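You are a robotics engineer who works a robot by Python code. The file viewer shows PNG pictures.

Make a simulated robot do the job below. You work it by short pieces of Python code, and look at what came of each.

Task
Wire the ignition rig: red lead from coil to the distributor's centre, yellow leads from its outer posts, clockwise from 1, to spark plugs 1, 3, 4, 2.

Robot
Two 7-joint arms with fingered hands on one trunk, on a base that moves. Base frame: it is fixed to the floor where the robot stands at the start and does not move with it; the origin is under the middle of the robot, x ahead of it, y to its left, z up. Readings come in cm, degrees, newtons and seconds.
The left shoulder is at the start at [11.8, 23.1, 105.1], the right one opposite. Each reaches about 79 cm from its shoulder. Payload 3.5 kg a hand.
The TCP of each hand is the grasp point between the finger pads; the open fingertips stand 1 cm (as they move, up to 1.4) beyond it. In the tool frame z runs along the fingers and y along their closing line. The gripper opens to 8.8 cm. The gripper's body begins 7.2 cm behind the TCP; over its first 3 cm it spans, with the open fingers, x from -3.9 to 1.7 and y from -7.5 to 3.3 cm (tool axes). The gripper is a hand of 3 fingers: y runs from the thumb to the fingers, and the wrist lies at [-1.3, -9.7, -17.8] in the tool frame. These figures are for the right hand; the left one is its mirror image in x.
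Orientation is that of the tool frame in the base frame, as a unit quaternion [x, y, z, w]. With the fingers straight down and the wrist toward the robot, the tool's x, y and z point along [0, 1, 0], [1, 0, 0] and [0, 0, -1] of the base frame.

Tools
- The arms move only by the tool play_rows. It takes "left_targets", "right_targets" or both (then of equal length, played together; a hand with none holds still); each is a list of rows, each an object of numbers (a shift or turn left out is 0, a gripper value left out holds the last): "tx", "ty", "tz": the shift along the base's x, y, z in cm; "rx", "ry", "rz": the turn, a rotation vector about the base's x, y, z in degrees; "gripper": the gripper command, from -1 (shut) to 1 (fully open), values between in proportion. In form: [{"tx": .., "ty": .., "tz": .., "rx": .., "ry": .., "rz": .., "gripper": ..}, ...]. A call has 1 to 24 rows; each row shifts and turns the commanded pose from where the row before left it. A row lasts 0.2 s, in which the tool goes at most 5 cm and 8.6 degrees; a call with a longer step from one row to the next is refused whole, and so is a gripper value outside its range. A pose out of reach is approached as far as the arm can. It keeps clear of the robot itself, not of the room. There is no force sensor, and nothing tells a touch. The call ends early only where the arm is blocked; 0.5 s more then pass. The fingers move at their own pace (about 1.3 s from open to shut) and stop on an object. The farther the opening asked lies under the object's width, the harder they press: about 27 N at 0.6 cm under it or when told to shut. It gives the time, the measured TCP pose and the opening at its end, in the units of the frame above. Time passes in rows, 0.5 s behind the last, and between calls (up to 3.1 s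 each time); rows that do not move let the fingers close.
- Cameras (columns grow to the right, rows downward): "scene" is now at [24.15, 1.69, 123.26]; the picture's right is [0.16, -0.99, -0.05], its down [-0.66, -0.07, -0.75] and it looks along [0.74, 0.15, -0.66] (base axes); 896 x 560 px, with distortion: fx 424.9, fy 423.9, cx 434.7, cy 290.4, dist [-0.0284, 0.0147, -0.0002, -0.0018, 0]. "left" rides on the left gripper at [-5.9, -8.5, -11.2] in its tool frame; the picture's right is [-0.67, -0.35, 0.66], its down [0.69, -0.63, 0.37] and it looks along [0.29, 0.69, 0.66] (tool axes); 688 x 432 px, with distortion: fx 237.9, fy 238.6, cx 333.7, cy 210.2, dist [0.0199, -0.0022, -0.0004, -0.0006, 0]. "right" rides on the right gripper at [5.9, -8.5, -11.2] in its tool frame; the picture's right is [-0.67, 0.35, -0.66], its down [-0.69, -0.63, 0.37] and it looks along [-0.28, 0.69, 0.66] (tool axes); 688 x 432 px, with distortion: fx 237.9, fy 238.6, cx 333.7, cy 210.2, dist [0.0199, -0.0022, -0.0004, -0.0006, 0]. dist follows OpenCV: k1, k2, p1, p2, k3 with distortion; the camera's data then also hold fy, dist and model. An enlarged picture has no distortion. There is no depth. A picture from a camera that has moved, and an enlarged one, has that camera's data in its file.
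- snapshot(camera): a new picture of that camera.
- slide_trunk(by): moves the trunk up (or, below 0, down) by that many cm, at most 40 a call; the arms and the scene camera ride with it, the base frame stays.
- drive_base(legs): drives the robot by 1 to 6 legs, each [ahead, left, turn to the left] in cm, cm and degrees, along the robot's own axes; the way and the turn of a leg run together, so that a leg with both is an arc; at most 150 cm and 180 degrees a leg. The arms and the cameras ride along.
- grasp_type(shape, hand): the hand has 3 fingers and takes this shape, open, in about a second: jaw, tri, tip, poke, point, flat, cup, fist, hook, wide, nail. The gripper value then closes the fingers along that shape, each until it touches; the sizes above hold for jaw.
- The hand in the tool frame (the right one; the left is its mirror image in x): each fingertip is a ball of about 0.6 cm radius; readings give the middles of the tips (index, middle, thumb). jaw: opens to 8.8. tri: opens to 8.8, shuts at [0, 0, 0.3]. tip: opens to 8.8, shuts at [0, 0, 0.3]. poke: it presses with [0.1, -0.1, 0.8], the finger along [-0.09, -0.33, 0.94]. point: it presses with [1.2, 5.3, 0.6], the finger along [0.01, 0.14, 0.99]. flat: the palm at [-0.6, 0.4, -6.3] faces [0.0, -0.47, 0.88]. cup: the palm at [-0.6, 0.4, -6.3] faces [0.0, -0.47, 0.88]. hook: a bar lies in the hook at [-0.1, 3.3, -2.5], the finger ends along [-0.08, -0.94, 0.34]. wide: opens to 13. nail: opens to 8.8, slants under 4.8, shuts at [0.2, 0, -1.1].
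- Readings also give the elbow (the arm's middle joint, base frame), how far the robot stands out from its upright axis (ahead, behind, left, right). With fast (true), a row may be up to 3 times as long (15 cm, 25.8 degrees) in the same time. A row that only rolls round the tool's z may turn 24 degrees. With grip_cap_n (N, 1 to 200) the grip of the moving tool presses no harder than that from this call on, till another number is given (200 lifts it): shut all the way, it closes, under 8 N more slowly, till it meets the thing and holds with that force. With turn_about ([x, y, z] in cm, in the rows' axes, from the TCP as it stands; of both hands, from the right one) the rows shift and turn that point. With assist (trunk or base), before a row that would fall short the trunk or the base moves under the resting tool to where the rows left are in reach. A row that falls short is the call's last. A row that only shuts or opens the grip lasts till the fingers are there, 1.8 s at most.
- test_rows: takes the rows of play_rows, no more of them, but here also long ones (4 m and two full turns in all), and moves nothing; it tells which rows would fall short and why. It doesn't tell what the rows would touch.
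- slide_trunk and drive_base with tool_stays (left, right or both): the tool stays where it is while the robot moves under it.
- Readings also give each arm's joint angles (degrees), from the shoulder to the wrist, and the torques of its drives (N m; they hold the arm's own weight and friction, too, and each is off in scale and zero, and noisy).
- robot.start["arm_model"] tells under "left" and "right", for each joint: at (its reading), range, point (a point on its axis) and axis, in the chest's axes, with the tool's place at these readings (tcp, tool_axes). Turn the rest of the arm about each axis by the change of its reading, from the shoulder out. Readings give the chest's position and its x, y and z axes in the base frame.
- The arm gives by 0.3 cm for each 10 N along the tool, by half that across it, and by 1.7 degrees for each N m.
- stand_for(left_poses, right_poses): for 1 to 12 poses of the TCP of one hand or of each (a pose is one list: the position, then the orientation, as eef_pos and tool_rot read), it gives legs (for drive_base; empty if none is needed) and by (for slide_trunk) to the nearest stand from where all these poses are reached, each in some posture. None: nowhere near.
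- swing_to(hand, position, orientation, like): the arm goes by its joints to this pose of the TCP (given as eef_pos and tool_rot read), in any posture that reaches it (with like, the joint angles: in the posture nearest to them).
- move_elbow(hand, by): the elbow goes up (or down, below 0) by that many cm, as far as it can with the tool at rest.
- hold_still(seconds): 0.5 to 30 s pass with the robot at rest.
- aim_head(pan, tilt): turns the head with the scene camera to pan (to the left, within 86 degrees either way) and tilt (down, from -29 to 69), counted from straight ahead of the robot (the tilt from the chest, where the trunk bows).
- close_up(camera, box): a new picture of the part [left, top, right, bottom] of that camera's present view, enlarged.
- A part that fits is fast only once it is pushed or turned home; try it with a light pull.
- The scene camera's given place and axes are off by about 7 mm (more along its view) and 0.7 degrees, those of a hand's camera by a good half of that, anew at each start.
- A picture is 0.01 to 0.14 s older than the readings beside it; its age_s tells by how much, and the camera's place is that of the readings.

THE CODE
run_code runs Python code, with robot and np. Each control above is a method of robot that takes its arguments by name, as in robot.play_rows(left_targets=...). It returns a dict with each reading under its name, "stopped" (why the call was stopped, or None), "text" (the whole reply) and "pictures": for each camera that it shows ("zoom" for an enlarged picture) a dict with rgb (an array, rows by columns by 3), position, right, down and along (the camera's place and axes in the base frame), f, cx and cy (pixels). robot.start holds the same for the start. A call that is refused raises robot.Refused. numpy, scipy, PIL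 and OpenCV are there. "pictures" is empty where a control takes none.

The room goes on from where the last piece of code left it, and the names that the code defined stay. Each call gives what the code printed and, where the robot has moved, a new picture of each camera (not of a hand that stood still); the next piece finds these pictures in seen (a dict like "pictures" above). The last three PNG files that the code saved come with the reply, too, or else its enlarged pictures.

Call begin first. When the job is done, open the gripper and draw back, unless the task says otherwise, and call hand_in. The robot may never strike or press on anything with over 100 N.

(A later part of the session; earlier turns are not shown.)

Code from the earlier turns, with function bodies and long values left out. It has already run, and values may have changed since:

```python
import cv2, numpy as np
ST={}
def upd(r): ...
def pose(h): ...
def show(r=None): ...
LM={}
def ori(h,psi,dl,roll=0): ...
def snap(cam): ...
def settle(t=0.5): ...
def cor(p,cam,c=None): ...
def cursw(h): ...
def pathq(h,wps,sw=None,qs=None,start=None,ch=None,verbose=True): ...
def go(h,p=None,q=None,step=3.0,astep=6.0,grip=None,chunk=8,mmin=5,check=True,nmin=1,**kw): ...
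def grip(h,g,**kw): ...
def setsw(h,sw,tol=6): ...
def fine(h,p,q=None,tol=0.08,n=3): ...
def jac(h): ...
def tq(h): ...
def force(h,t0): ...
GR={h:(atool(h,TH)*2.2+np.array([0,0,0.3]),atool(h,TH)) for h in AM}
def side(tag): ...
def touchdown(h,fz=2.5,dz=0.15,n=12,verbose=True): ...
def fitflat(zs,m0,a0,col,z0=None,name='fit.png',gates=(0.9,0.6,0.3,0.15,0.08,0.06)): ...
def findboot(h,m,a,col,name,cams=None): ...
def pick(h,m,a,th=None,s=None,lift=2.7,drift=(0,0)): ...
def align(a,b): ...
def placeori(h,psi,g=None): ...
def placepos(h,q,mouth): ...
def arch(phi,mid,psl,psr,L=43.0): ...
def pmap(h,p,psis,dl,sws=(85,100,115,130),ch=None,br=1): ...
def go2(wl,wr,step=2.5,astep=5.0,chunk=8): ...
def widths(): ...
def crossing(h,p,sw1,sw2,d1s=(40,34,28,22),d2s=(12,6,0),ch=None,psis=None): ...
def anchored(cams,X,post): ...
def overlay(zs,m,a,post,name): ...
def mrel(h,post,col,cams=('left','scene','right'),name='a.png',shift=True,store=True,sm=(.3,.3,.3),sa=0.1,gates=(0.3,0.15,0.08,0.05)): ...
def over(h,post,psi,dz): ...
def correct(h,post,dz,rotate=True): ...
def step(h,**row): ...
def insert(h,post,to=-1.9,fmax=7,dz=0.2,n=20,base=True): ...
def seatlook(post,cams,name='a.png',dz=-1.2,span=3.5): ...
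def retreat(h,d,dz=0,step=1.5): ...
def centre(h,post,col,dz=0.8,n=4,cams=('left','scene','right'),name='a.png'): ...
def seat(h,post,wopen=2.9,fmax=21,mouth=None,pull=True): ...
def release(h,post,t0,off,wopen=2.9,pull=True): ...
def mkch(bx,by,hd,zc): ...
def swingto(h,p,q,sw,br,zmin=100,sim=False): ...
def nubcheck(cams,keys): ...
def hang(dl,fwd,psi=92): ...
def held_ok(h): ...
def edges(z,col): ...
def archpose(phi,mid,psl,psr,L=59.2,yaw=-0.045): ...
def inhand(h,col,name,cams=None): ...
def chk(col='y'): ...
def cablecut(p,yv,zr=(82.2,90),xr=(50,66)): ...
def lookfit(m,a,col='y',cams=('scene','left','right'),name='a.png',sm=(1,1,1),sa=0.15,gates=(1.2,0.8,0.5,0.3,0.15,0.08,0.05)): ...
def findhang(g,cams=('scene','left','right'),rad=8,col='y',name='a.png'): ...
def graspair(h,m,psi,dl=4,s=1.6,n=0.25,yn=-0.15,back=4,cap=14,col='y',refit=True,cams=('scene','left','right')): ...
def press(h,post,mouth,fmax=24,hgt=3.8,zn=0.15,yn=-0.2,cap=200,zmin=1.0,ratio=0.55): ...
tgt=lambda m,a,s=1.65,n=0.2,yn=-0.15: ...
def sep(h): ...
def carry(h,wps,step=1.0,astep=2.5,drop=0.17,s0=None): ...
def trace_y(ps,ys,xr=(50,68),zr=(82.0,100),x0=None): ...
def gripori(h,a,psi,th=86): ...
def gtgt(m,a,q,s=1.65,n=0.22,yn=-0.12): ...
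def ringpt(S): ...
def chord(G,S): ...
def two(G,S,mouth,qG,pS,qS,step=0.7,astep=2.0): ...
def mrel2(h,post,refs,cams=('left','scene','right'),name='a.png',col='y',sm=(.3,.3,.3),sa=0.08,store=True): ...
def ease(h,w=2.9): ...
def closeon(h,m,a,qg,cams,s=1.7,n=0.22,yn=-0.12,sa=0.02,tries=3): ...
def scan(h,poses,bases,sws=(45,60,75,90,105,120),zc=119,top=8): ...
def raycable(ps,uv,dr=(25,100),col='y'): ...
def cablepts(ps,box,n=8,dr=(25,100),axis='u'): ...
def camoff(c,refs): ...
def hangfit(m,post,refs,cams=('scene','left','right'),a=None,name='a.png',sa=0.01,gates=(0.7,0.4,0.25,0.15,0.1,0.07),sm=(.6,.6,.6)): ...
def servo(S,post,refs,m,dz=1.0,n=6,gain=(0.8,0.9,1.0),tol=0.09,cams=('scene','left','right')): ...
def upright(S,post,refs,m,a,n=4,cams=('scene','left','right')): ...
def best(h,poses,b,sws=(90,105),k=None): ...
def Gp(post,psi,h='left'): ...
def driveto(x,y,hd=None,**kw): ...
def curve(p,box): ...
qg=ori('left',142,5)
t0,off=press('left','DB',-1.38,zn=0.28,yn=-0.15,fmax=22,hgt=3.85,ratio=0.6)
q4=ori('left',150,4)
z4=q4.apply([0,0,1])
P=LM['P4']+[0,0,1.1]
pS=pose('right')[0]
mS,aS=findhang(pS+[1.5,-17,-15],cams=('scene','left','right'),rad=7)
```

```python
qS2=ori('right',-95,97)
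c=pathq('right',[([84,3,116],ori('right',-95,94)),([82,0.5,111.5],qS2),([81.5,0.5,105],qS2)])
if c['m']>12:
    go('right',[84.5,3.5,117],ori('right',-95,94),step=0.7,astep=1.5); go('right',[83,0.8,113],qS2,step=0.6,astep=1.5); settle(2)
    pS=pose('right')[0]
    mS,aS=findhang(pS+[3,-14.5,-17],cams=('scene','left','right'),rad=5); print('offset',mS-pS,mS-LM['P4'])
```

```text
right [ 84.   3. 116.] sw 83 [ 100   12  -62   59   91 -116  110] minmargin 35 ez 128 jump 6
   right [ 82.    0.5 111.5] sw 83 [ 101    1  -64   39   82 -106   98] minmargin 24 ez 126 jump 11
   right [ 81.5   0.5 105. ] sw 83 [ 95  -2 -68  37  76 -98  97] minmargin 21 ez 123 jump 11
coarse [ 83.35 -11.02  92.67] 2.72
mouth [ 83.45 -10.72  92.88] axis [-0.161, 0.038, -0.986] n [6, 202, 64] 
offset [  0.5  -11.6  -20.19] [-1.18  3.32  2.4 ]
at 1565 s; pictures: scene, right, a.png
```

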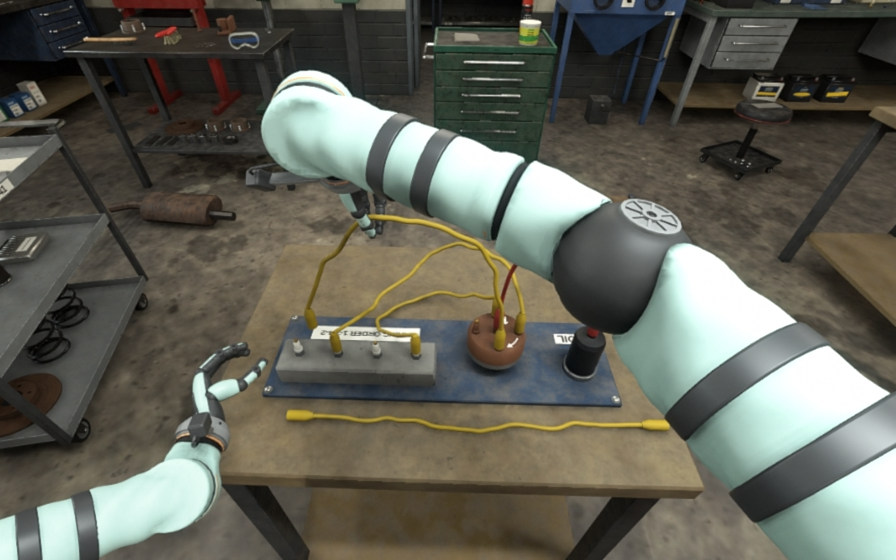

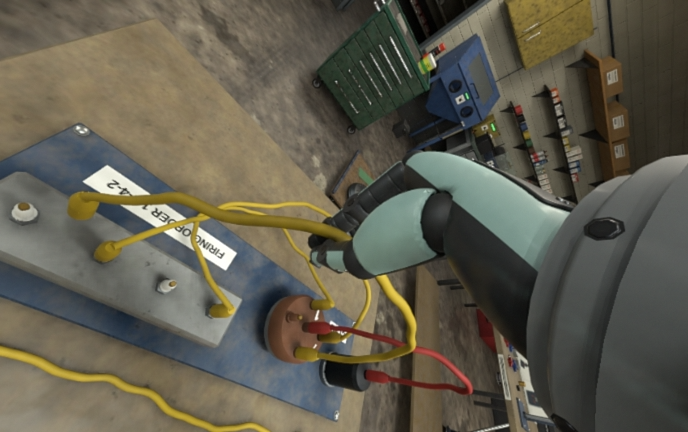

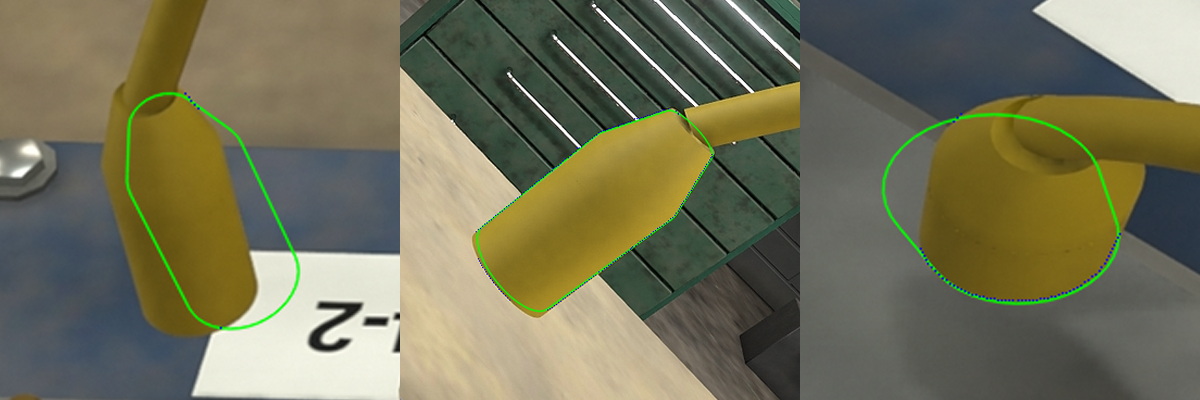

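```python
driveto(138.5,6,tool_stays='both'); upd(robot.aim_head(pan=12,tilt=45)); settle(2); show(); print(cursw('left'),cursw('right'))
refs4=['P4','P2','DR']
m,a=hangfit(mS+[0.4,-0.5,0],'P4',refs4)
```

```text
base [139.01, 5.9, -175.2]
left [ 91.61 -17.85  94.58] x [ 0.06 -0.03 -1.  ] y [-0.5  -0.87 -0.  ] z [-0.86  0.5  -0.06] w 2.89 q [22.3, 50.4, -60.5, 110.8, 105.8, 74.8, -8.3] elb [128.8, -39.65, 104.08]
right [ 82.99   0.81 113.02] x [-0.09 -0.99 -0.12] y [-1.    0.09  0.  ] z [ 0.01  0.12 -0.99] w 0.0 q [93.2, 22.9, -63.4, 76.7, 93.0, -121.8, 115.5] elb [101.75, 26.04, 126.21]
t 1573.0 base [139.01, 5.9, -175.2] chest [139.79, 6.02, 123.32] trunk [-30.8, 14.6] out [59.7, 24.7, 52.0, 30.9]
73.75271654071659 83.29998635729015
mouth [ 83.5  -11.06  92.93] axis [-0.003, -0.002, -1.0] n [145, 232, 150] 
    [('scene', 3, [-0.12, -0.25, 0.12]), ('left', 1, [0.02, 0.03, -0.03]), ('right', 3, [0.14, 0.18, 0.0])] | mouth-nub [-1.13  2.98  2.44]
at 1573 s; pictures: scene, a.png
```

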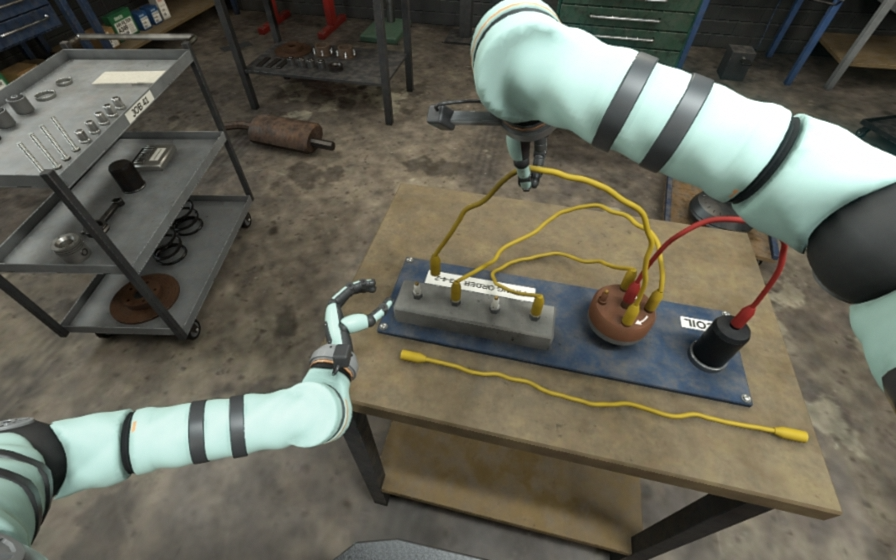

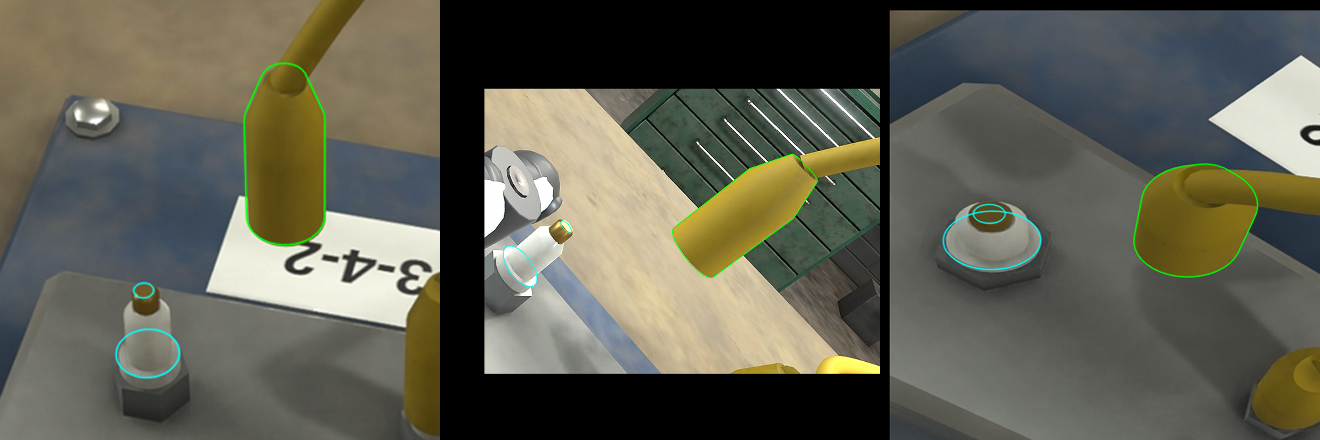

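```python
setsw('left',90)
go('right',pose('right')[0]+[0.8,-1.2,-1.2],ori('right',-95,92),step=0.3,astep=1.0); settle(2)
m,a=findhang(LM['P4']+[0,0,2.0],rad=2.8); m,a=hangfit(m,'P4',refs4)
m,ok=servo('right','P4',refs4,m,dz=0.9); print(ok,m-LM['P4'],pose('right')[0])
```

```text
left sw 88 [34.9, 54.7, -76.9, 111.2, 105.4, 87.1, -4.4]
coarse [ 84.63 -12.04  91.28] 2.42
mouth [ 84.74 -11.91  91.84] axis [-0.022, -0.014, -1.0] n [93, 28, 135] 
mouth [ 84.68 -11.78  91.6 ] axis [-0.001, -0.002, -1.0] n [146, 225, 150] 
    [('scene', 3, [-0.12, -0.25, 0.12]), ('left', 1, [0.02, 0.03, -0.03]), ('right', 3, [0.01, -0.15, -0.03])] | mouth-nub [0.05 2.26 1.11]
mouth [ 84.45 -14.43  91.75] axis [0.001, -0.005, -1.0] n [19, 220, 151] 
    [('scene', 3, [-0.12, -0.26, 0.11]), ('left', 1, [0.02, 0.03, -0.03]), ('right', 2, [0.22, 0.09, -0.02])] | mouth-nub [-0.18 -0.4   1.27]
mouth [ 84.67 -13.74  91.13] axis [-0.005, -0.004, -1.0] n [15, 221, 149] 
    [('scene', 2, [-0.13, -0.27, 0.09]), ('left', 1, [0.0, 0.04, 0.0]), ('right', 2, [0.09, -0.02, -0.04])] | mouth-nub [0.04 0.3  0.65]
mouth [ 84.79 -14.22  91.78] axis [0.037, 0.019, -0.999] n [7, 224, 121] 
    [('scene', 2, [-0.13, -0.27, 0.09]), ('left', 1, [0.02, 0.03, -0.03]), ('right', 1, [0.05, 0.0, -0.01])] | mouth-nub [ 0.16 -0.19  1.3 ]
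mouth [ 84.59 -13.61  91.04] axis [0.002, 0.01, -1.0] n [136, 220, 148] 
    [('scene', 2, [-0.13, -0.27, 0.08]), ('left', 1, [0.03, 0.02, -0.05]), ('right', 2, [0.2, 0.15, 0.02])] | mouth-nub [-0.04  0.43  0.56]
mouth [ 84.44 -14.47  91.24] axis [-0.002, 0.018, -1.0] n [38, 24, 135] 
    [('scene', 3, [-0.12, -0.26, 0.12]), ('left', 1, [0.02, 0.04, -0.03]), ('right', 1, [0.15, 0.08, -0.02])] | mouth-nub [-0.19 -0.44  0.76]
mouth [ 84.91 -14.05  91.84] axis [-0.004, -0.004, -1.0] n [140, 228, 158] 
    [('scene', 2, [-0.13, -0.27, 0.09]), ('left', 1, [0.02, 0.03, -0.03]), ('right', 2, [0.1, 0.05, -0.0])] | mouth-nub [ 0.28 -0.02  1.36]
False [ 0.28 -0.02  1.36] [ 83.92  -2.13 111.59]
at 1600 s; pictures: scene, right, a.png
```

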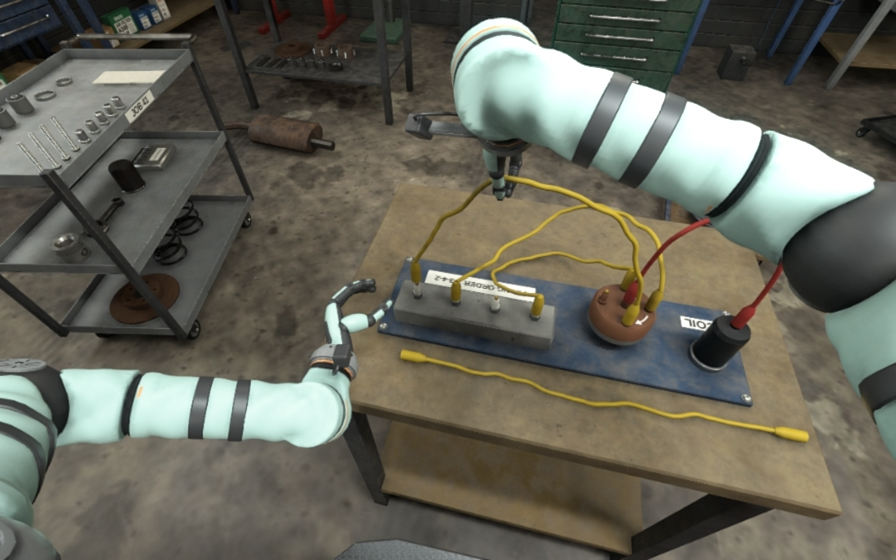

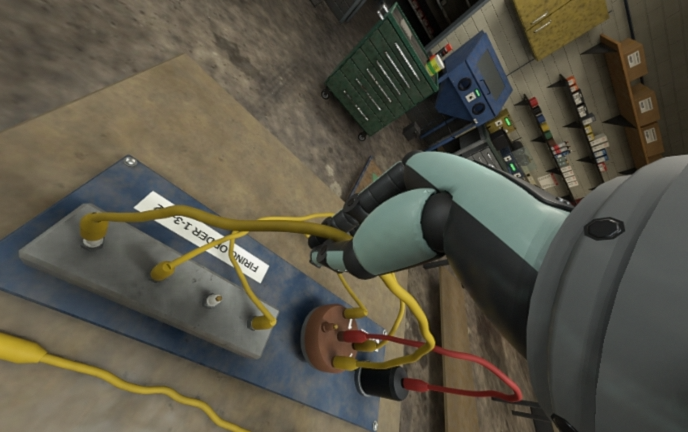

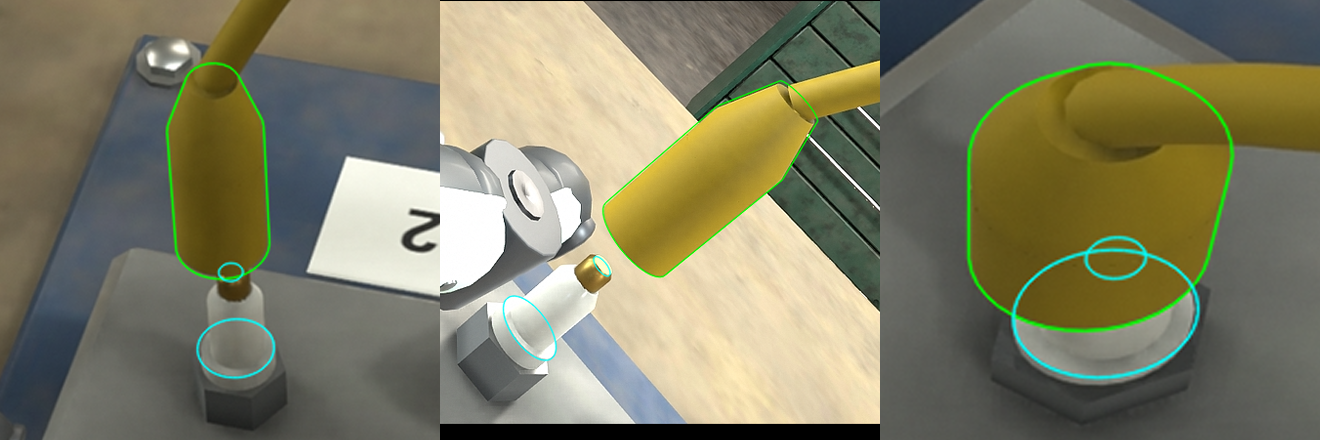

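```python
Jm=np.array([[1.4,0,0],[0,1.37,-0.56],[0,-0.23,1.45]]); Ji=np.linalg.inv(Jm)
def servo2(S,post,refs,m,Ji,dz=0.65,n=6,g=0.8,tol=0.1):
    for i in range(n):
        e=LM[post]+[0,0,dz]-m
        if np.linalg.norm(e[:2])<tol and abs(e[2])<0.25: return m,True
        d=Ji@e*g; step(S,tx=d[0],ty=d[1],tz=d[2]); settle(1.5)
        m,a=hangfit(m+e*g,post,refs)
    e=LM[post]+[0,0,dz]-m
    return m,bool(np.linalg.norm(e[:2])<tol*1.3)
m,ok=servo2('right','P4',refs4,m,Ji); print(ok,m-LM['P4'])
```

```text
mouth [ 84.67 -14.07  91.28] axis [-0.005, -0.008, -1.0] n [127, 208, 151] 
    [('scene', 2, [-0.13, -0.26, 0.09]), ('left', 1, [0.02, 0.04, -0.03]), ('right', 1, [0.08, 0.1, 0.01])] | mouth-nub [ 0.04 -0.03  0.8 ]
True [ 0.04 -0.03  0.8 ]
at 1605 s; pictures: scene, right, a.png
```

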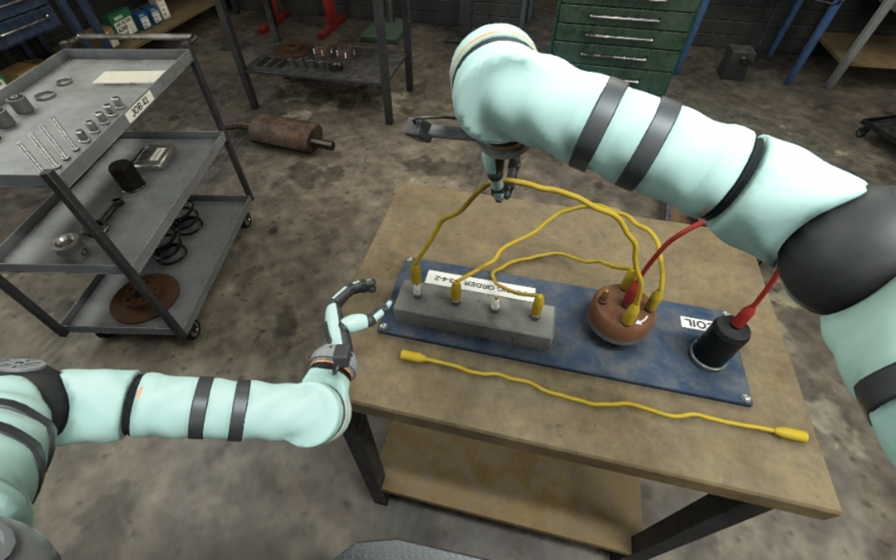

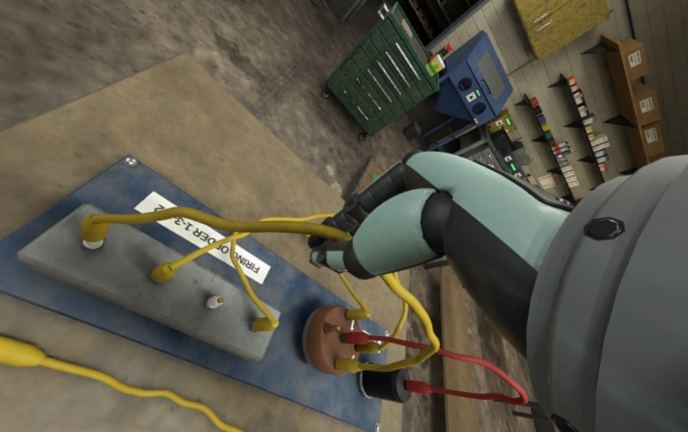

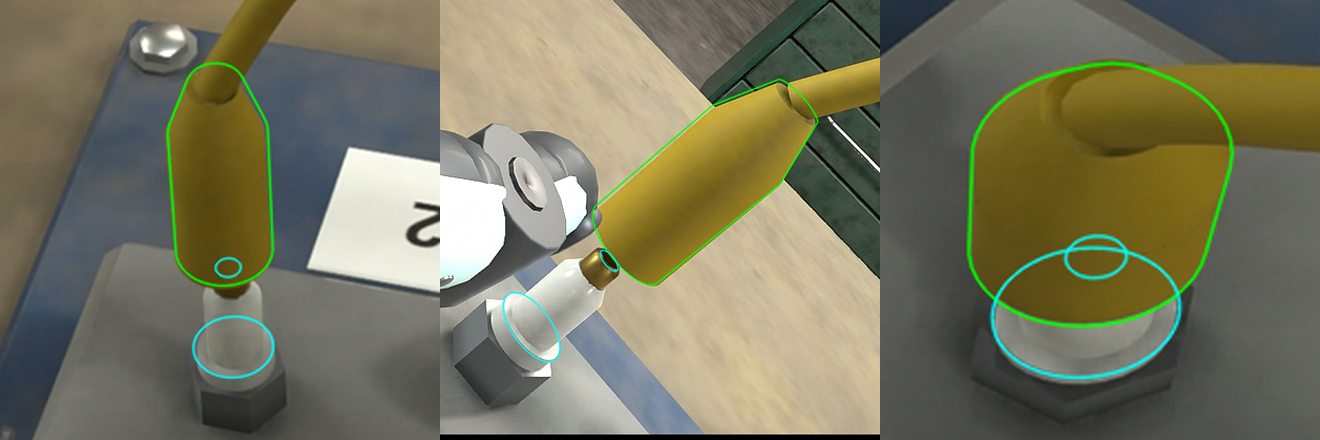

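```python
d=Ji@np.array([0,0,-1.75]); print(d)
upd(robot.play_rows(right_targets=[dict(tx=d[0]/7,ty=d[1]/7,tz=d[2]/7)]*7)); settle(1.0)
m,a=hangfit(LM['P4']+[0,0,-0.6],'P4',refs4,sa=0.15)
if m[2]-LM['P4'][2]<-0.35: m,a=upright('right','P4',refs4,m,a)
print(m-LM['P4'],a)
```

```text
[ 0.   -0.53 -1.29]
mouth [ 84.6  -14.05  89.84] axis [0.047, 0.179, -0.983] n [102, 152, 140] 
    [('scene', 2, [-0.13, -0.26, 0.09]), ('left', 0, [0.0, 0.0, 0.0]), ('right', 1, [0.03, -0.03, -0.02])] | mouth-nub [-0.03 -0.02 -0.65]
mouth [ 84.64 -14.09  89.86] axis [0.029, 0.057, -0.998] n [46, 166, 134] 
    [('scene', 2, [-0.13, -0.26, 0.09]), ('left', 0, [0.0, 0.0, 0.0]), ('right', 2, [0.16, -0.0, -0.05])] | mouth-nub [ 0.01 -0.05 -0.63]
mouth [ 84.62 -14.01  89.82] axis [0.027, 0.059, -0.998] n [120, 145, 114] 
    [('scene', 2, [-0.13, -0.26, 0.09]), ('left', 0, [0.0, 0.0, 0.0]), ('right', 1, [-0.06, 0.06, 0.03])] | mouth-nub [-0.01  0.03 -0.66]
mouth [ 84.61 -13.99  89.8 ] axis [0.043, 0.027, -0.999] n [118, 143, 110] 
    [('scene', 2, [-0.13, -0.26, 0.09]), ('left', 0, [0.0, 0.0, 0.0]), ('right', 2, [0.05, 0.02, -0.02])] | mouth-nub [-0.02  0.04 -0.68]
mouth [ 84.65 -14.14  89.87] axis [-0.056, -0.051, -0.997] n [17, 197, 150] 
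    [('scene', 2, [-0.13, -0.27, 0.09]), ('left', 0, [0.0, 0.0, 0.0]), ('right', 2, [-0.02, 0.02, 0.03])] | mouth-nub [ 0.02 -0.1  -0.61]
[ 0.02 -0.1  -0.61] [-0.06 -0.05 -1.  ]
at 1613 s; pictures: scene, right, a.png
```

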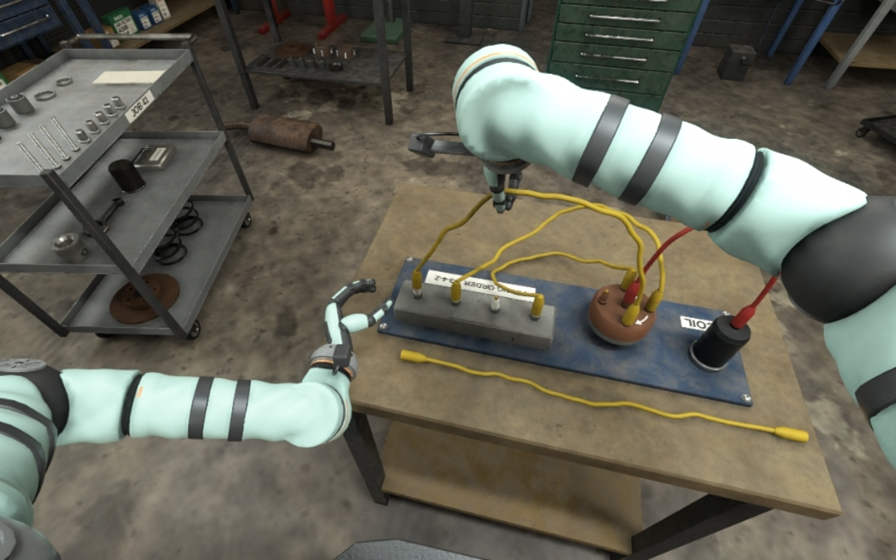

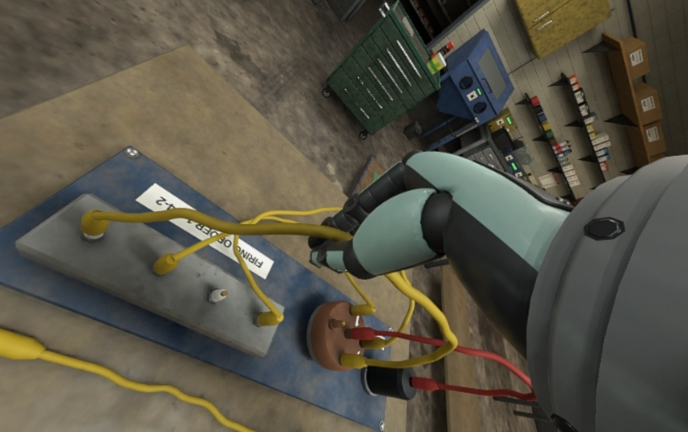

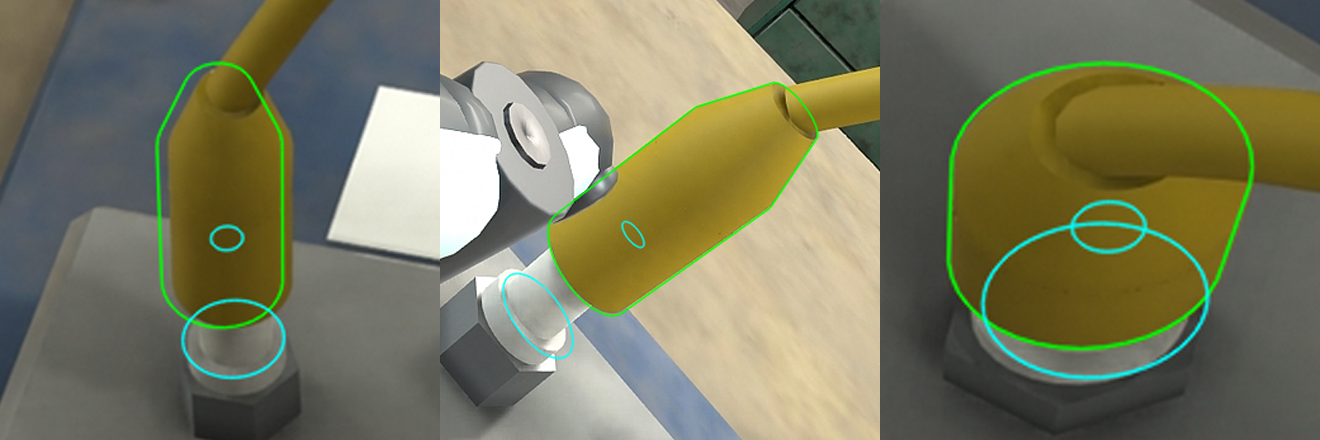

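```python
def pinch_on(h,post,psi,a,refs,oL=np.zeros(3),n=0.34,back=4):
    qg=ori(h,psi,4); zz=qg.apply([0,0,1]); mm=LM[post]+[0,0,-0.62]+oL
    T=gtgt(mm,a,qg,s=1.7,n=n)
    go(h,T-back*zz,qg,step=1.5); fine(h,T-back*zz,qg,n=2,tol=0.1); go(h,T,qg,step=0.5); print(fine(h,T,qg,n=3,tol=0.08))
    m1,a1=lookfit(mm,a,'y',(h,),name='c.png',sm=(.08,.08,.08),sa=0.04,gates=(0.3,0.15,0.08,0.05))
    p_,q_=pose(h); e=q_.inv().apply(m1-1.7*a1-p_); print('tool',e,cursw(h))
    if abs(e[2]-n)>0.1 or abs(e[1]+0.12)>0.2:
        T2=gtgt(m1,a1,qg,s=1.7,n=n,yn=-0.12); go(h,T2,qg,step=0.3,check=False); print(fine(h,T2,qg,n=2,tol=0.07))
    grip(h,-1,grip_cap_n=14); settle(0.8)
    p_,q_=pose(h); GR[h]=(q_.inv().apply(m1-p_),q_.inv().apply(a1)); print(sep(h),ST[h+'_gripper_width'],ST[h+'_fingertips'])
    m,a=mrel2(h,post,refs,sa=0.12); print(a); return m,a
m,a=pinch_on('left','P4',150,np.array([-0.04,-0.04,-1.]),['P2','DR'],oL=np.array([0.02,0.03,-0.03]))
```

```text
[-0.03  0.02 -0.02]
mouth [ 84.58 -14.13  89.88] axis [-0.066, -0.059, -0.996] n [150] 
tool [-0.05 -0.02  0.27] 83.40447648108189
2.43 1.15 [[-0.85, 1.05, 0.44], [0.78, 1.17, 0.29], [-0.02, -1.32, 0.25]]
    left 0 None
    scene 2 [-0.13 -0.26  0.09]
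    right 2 [-0.02  0.01  0.03]
mouth [ 84.66 -14.12  89.89] axis [-0.044, -0.031, -0.999] n [130, 4, 104] 
left s 1.65 nearest [-0.02 -0.02  0.21] theta 85 | mouth-nub [ 0.03 -0.08 -0.59] tilt 3.1 sep 2.43
[-0.04 -0.03 -1.  ]
at 1625 s; pictures: scene, left, c.png, a.png
```

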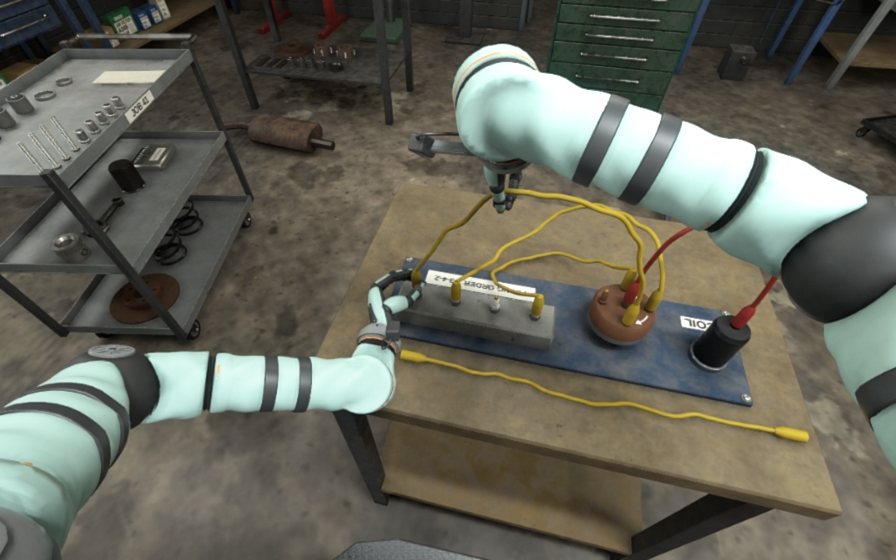

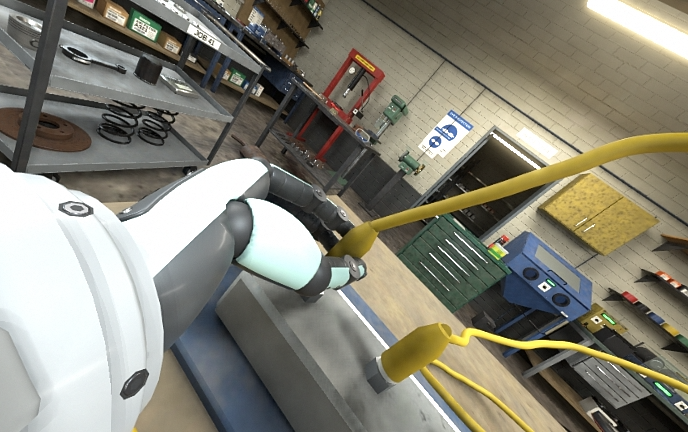

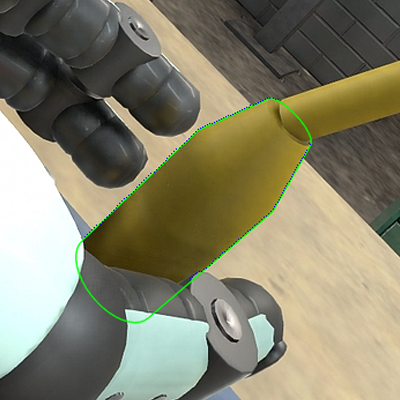

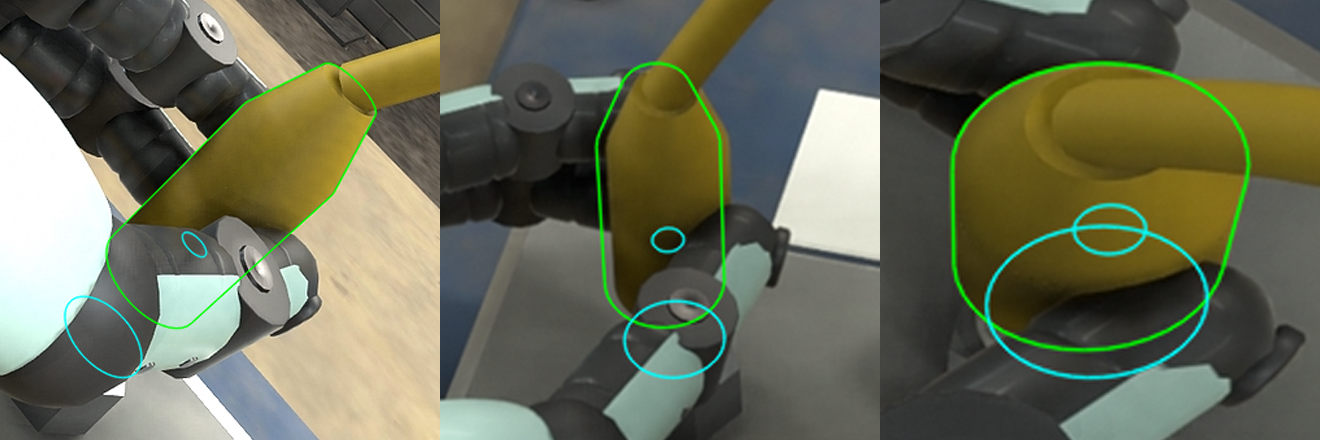

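```python
go('right',pose('right')[0]+[0,-0.4,-1.0],step=0.4,check=False)
correct('left','P4',-0.6)
insert('left','P4',to=-1.6,fmax=7)
m,a=mrel2('left','P4',['P2','DR'],sa=0.08,name='b.png'); print(a)
```

```text
[-0.11  0.01 -0.62] [-0.  0.  0.] 1.16
   [-0.02 -0.08 -0.82] [-1.77 -0.34  2.08] 1.18
   [-0.01 -0.07 -0.87] [-1.76 -0.64  4.58] 1.12
   [-0.14 -0.18 -1.06] [-2.36 -0.79  3.76] 1.12
   [-0.01 -0.13 -1.28] [-3.03  0.48  5.93] 1.11
   [-0.02 -0.09 -1.41] [-2.14  0.82  7.95] 1.11
    left 0 None
    scene 2 [-0.13 -0.26  0.09]
    right 2 [ 0.07  0.01 -0.02]
mouth [ 84.5  -14.15  88.87] axis [0.006, 0.013, -1.0] n [94, 61, 110] 
left s 1.85 nearest [-0.03  0.09  0.31] theta 85 | mouth-nub [-0.13 -0.11 -1.61] tilt 0.8 sep 2.42
[ 0.01  0.01 -1.  ]
at 1630 s; pictures: scene, right, left, b.png
```

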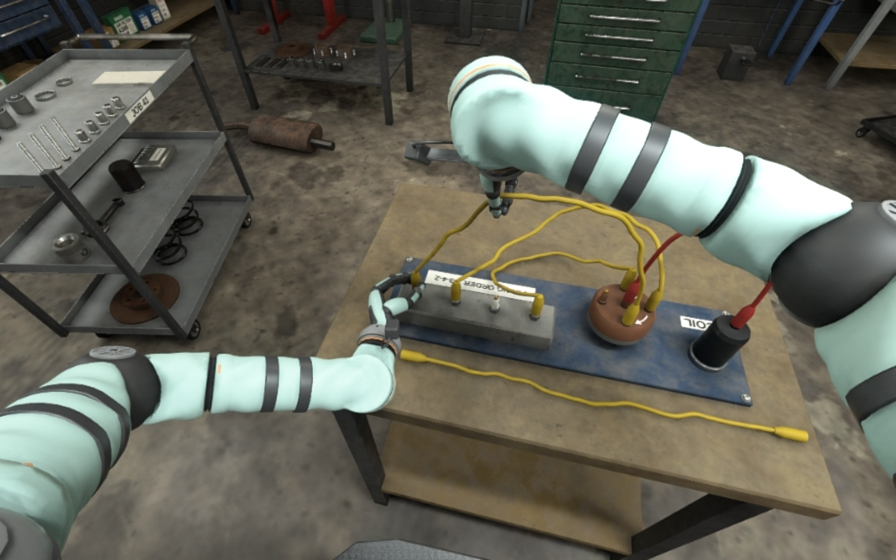

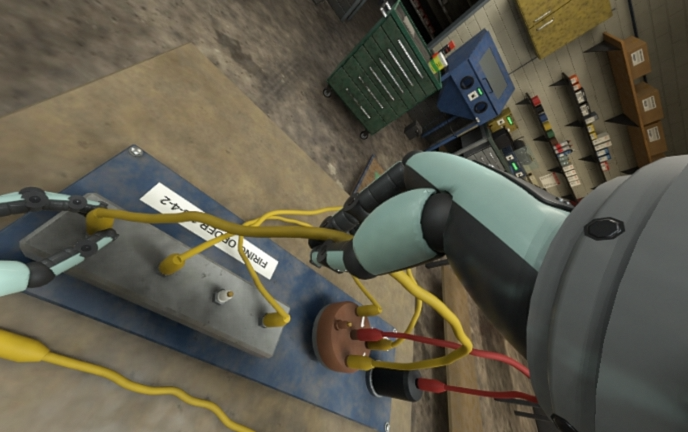

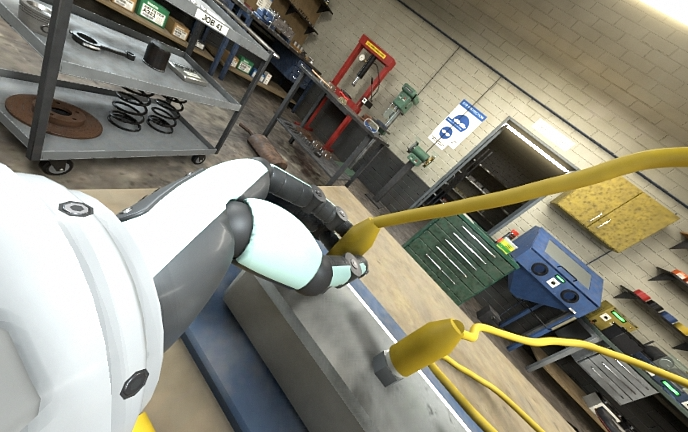

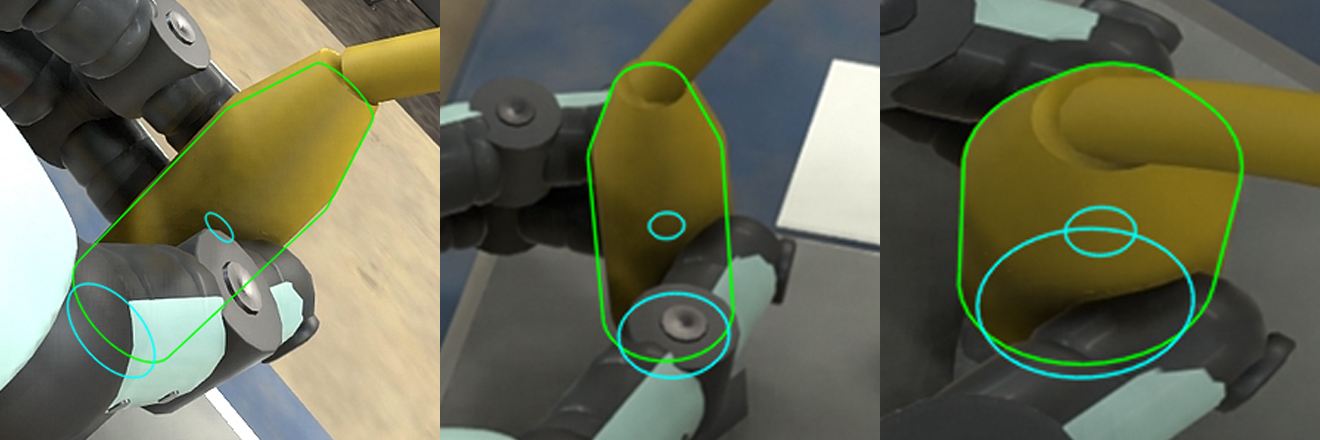

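```python
ease('left',2.9)
qg=ori('left',150,5); go('left',pose('left')[0]+[0,0,0.6],qg,step=0.3,astep=2,check=False); settle()
m,a=hangfit(LM['P4']+[0,0,-1.35],'P4',['P2','DR'],sa=0.05,name='b.png',sm=(0.15,0.15,0.3))
t0,off=press('left','P4',-1.35,zn=0.25,yn=-0.15,fmax=22,hgt=3.8,ratio=0.6)
```

```text
eased [-0.94  0.34  0.37]
mouth [ 84.6  -14.04  89.1 ] axis [0.002, 0.006, -1.0] n [105, 123, 155] 
    [('scene', 2, [-0.13, -0.26, 0.08]), ('left', 0, [0.0, 0.0, 0.0]), ('right', 2, [0.06, -0.0, -0.03])] | mouth-nub [-0.03  0.   -1.38]
fine [-0.01  0.03 -0.01]
0.34 [[-0.39, 0.45, 0.26], [0.75, 0.98, 0.41], [0.1, -1.07, 0.17]] [-1.89 -1.72  5.61]
   [-0.12 -0.06  2.62] [-3.18 -2.79  9.24] side y,z 4.0 1.4 0.21
   [ 0.07 -0.09  2.39] [-3.65 -2.93 11.6 ] side y,z 4.4 1.7 0.2
   [-0.17 -0.07  2.44] [-4.14 -3.05 14.27] side y,z 4.7 2.1 0.2
   [-0.08 -0.1   2.29] [-2.87 -2.54 17.01] side y,z 3.6 1.2 0.2
   [-0.01  0.01  2.05] [-5.91 -2.3  12.22] side y,z 4.9 4.0 0.2
   [-0.11 -0.02  2.  ] [-1.56 -2.58 18.29] side y,z 3.0 0.1 0.2
   [-0.1  -0.09  1.91] [-3.34 -2.28 22.85] side y,z 3.6 1.8 0.22
at 1644 s; pictures: scene, left, b.png
```

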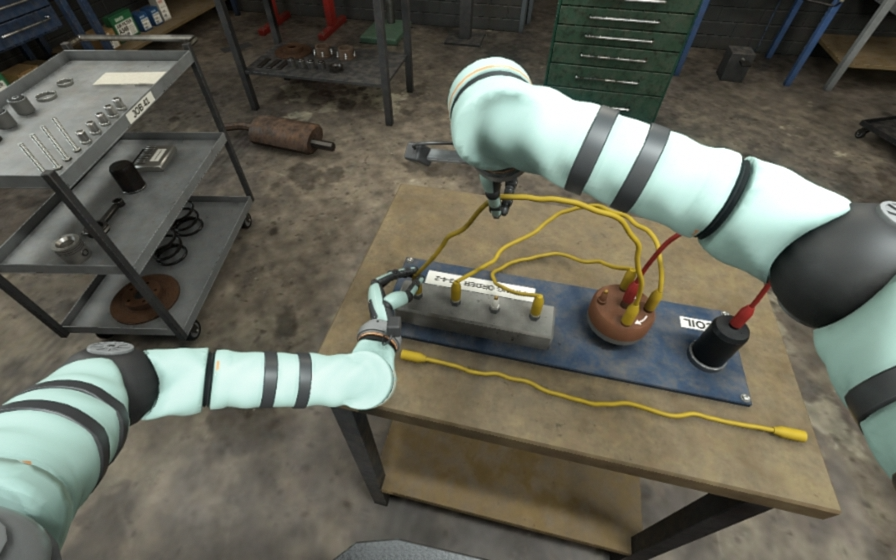

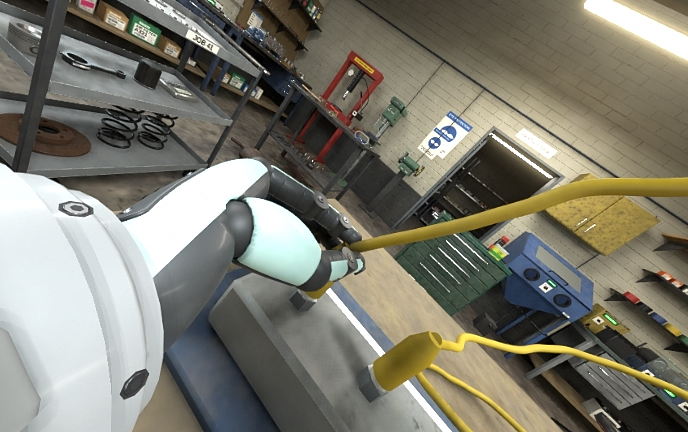

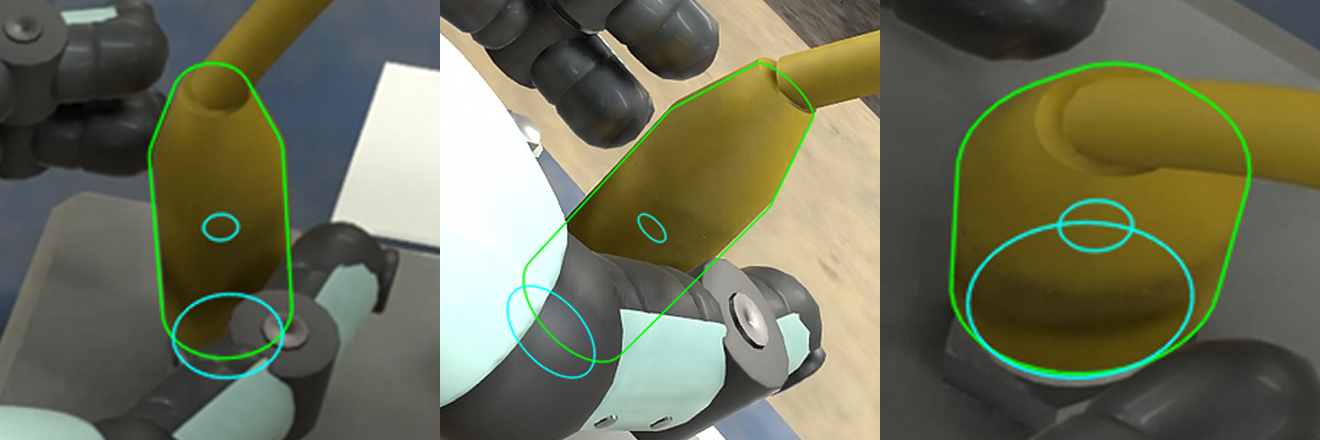

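```python
release('left','P4',t0,off,wopen=2.9)
go('left',pose('left')[0]+[0,0,0.2],check=False); retreat('left',4.0,dz=0.3,step=1.0); go('left',pose('left')[0]+[0,0,2.0],step=1); settle()
seatlook('P4',('scene','left','right'),name='a.png',dz=-1.2,span=4.5)
m,a=hangfit(LM['P4']+[0,0,-1.8],'P4',['DR','P2'],sa=0.05,name='b.png')
```

```text
pull [ 0.14 -0.01  2.18] [-4.04 -0.17 -5.81]
mouth [ 84.6  -14.01  88.56] axis [-0.0, 0.01, -1.0] n [140, 34, 156] 
    [('scene', 2, [-0.13, -0.26, 0.08]), ('left', 0, [0.0, 0.0, 0.0]), ('right', 2, [0.13, -0.01, -0.06])] | mouth-nub [-0.03  0.03 -1.92]
at 1652 s; pictures: scene, left, a.png, b.png
```

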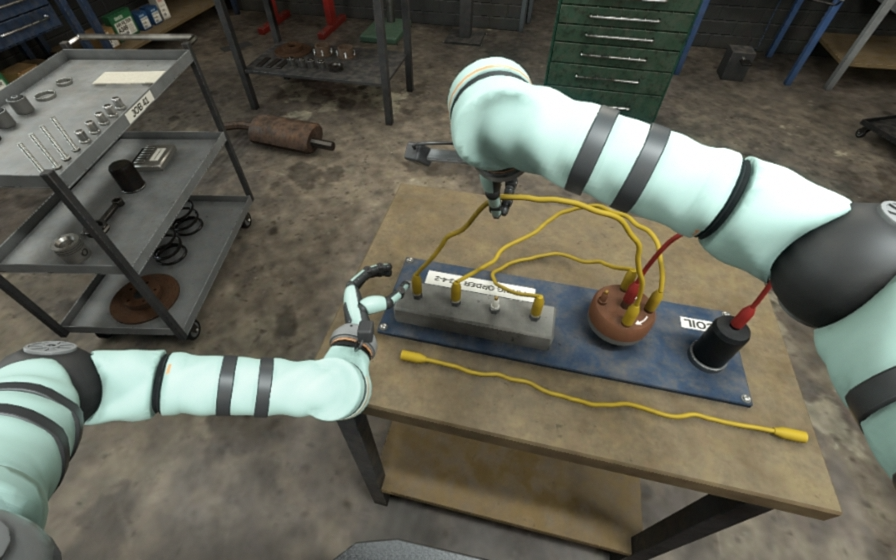

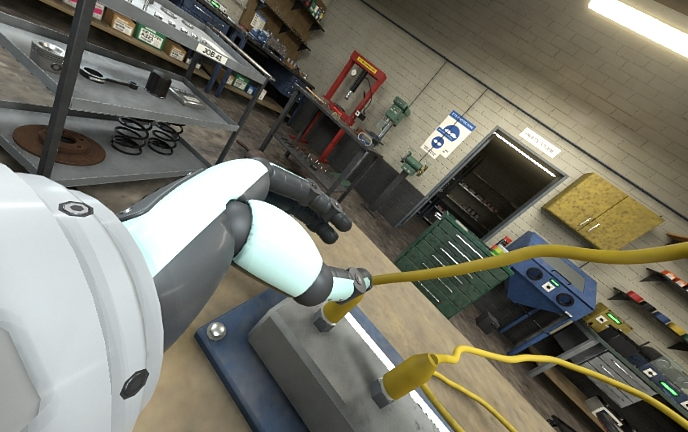

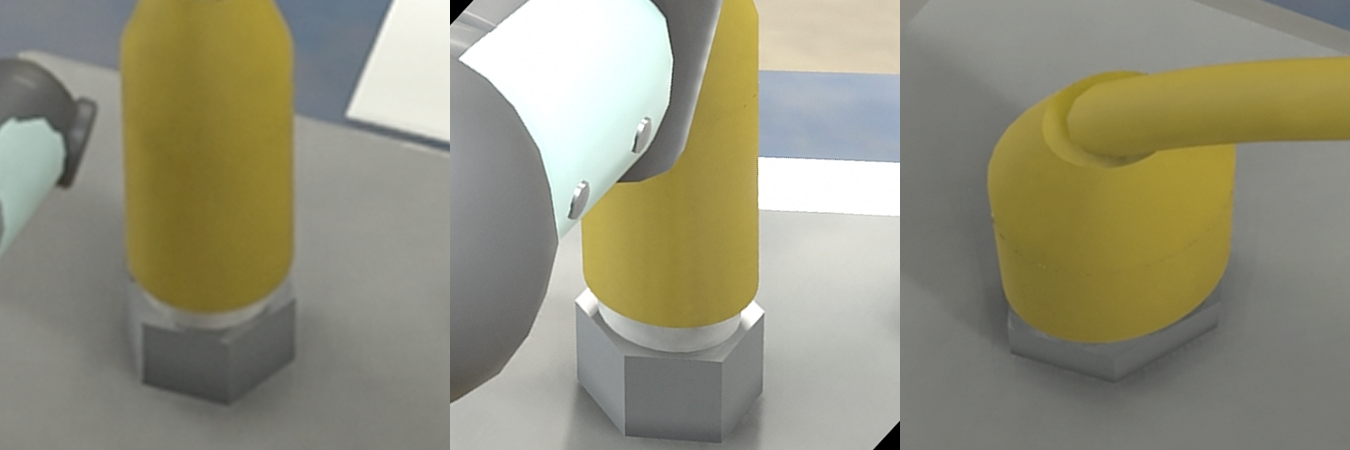

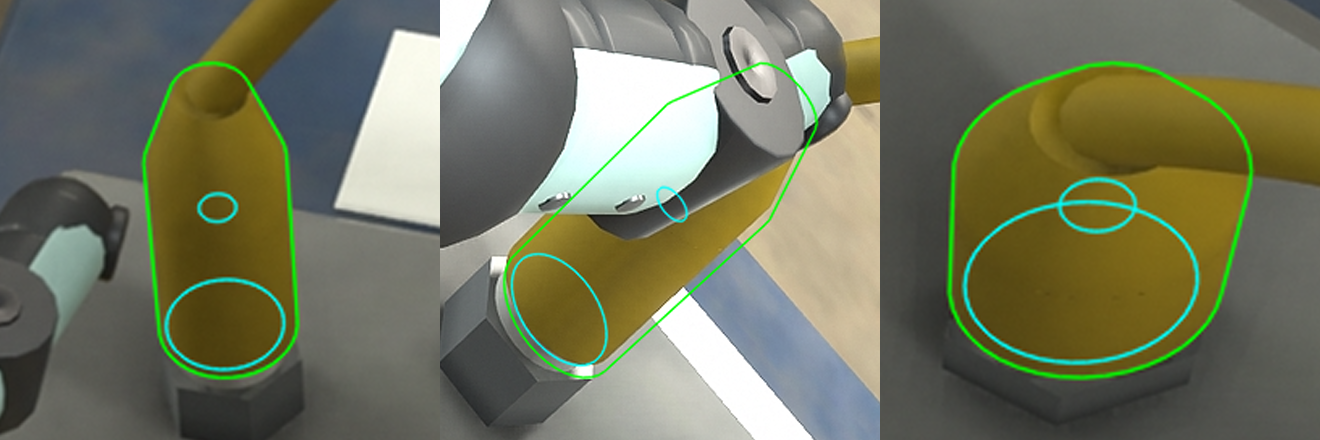

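```python
retreat('left',5,dz=3); go('left',[92,-30,108],ori('left',148,4))
driveto(131,2,tool_stays='right'); upd(robot.aim_head(pan=0,tilt=45)); show()
ps=[cor(snap(c),c) for c in ('scene','right','left')]
pathq('right',[([78,-2,106.5],ori('right',-95,92)),([72,-2,103],ori('right',-95,92)),([69,-2,100],ori('right',-95,92))]);
```

```text
base [131.03, 1.99, -175.2]
left [ 84.12 -33.95 107.93] x [ 0.06 -0.04 -1.  ] y [-0.53 -0.85  0.  ] z [-0.84  0.53 -0.07] w 3.02 q [40.9, 88.8, -71.4, 126.3, 123.2, 67.0, 13.2] elb [122.55, -51.35, 123.01]
right [ 84.32  -2.31 108.92] x [-0.09 -1.   -0.03] y [-1.    0.09 -0.  ] z [ 0.    0.03 -1.  ] w 0.0 q [89.9, 30.2, -69.7, 104.1, 98.7, -125.2, 140.4] elb [93.73, 26.3, 125.54]
t 1658.5 base [131.03, 1.99, -175.2] chest [131.82, 2.2, 123.41] trunk [-30.9, 14.6] out [52.0, 24.3, 60.1, 32.5]
   right [ 78.   -2.  106.5] sw 89 [  88   29  -72   91   88 -111  124] minmargin 38 ez 124 jump 6
   right [ 72.  -2. 103.] sw 89 [ 86  24 -74  73  79 -97 108] minmargin 38 ez 122 jump 6
   right [ 69.  -2. 100.] sw 89 [ 85  20 -75  62  74 -88 100] minmargin 38 ez 121 jump 6
at 1659 s; pictures: scene, left
```

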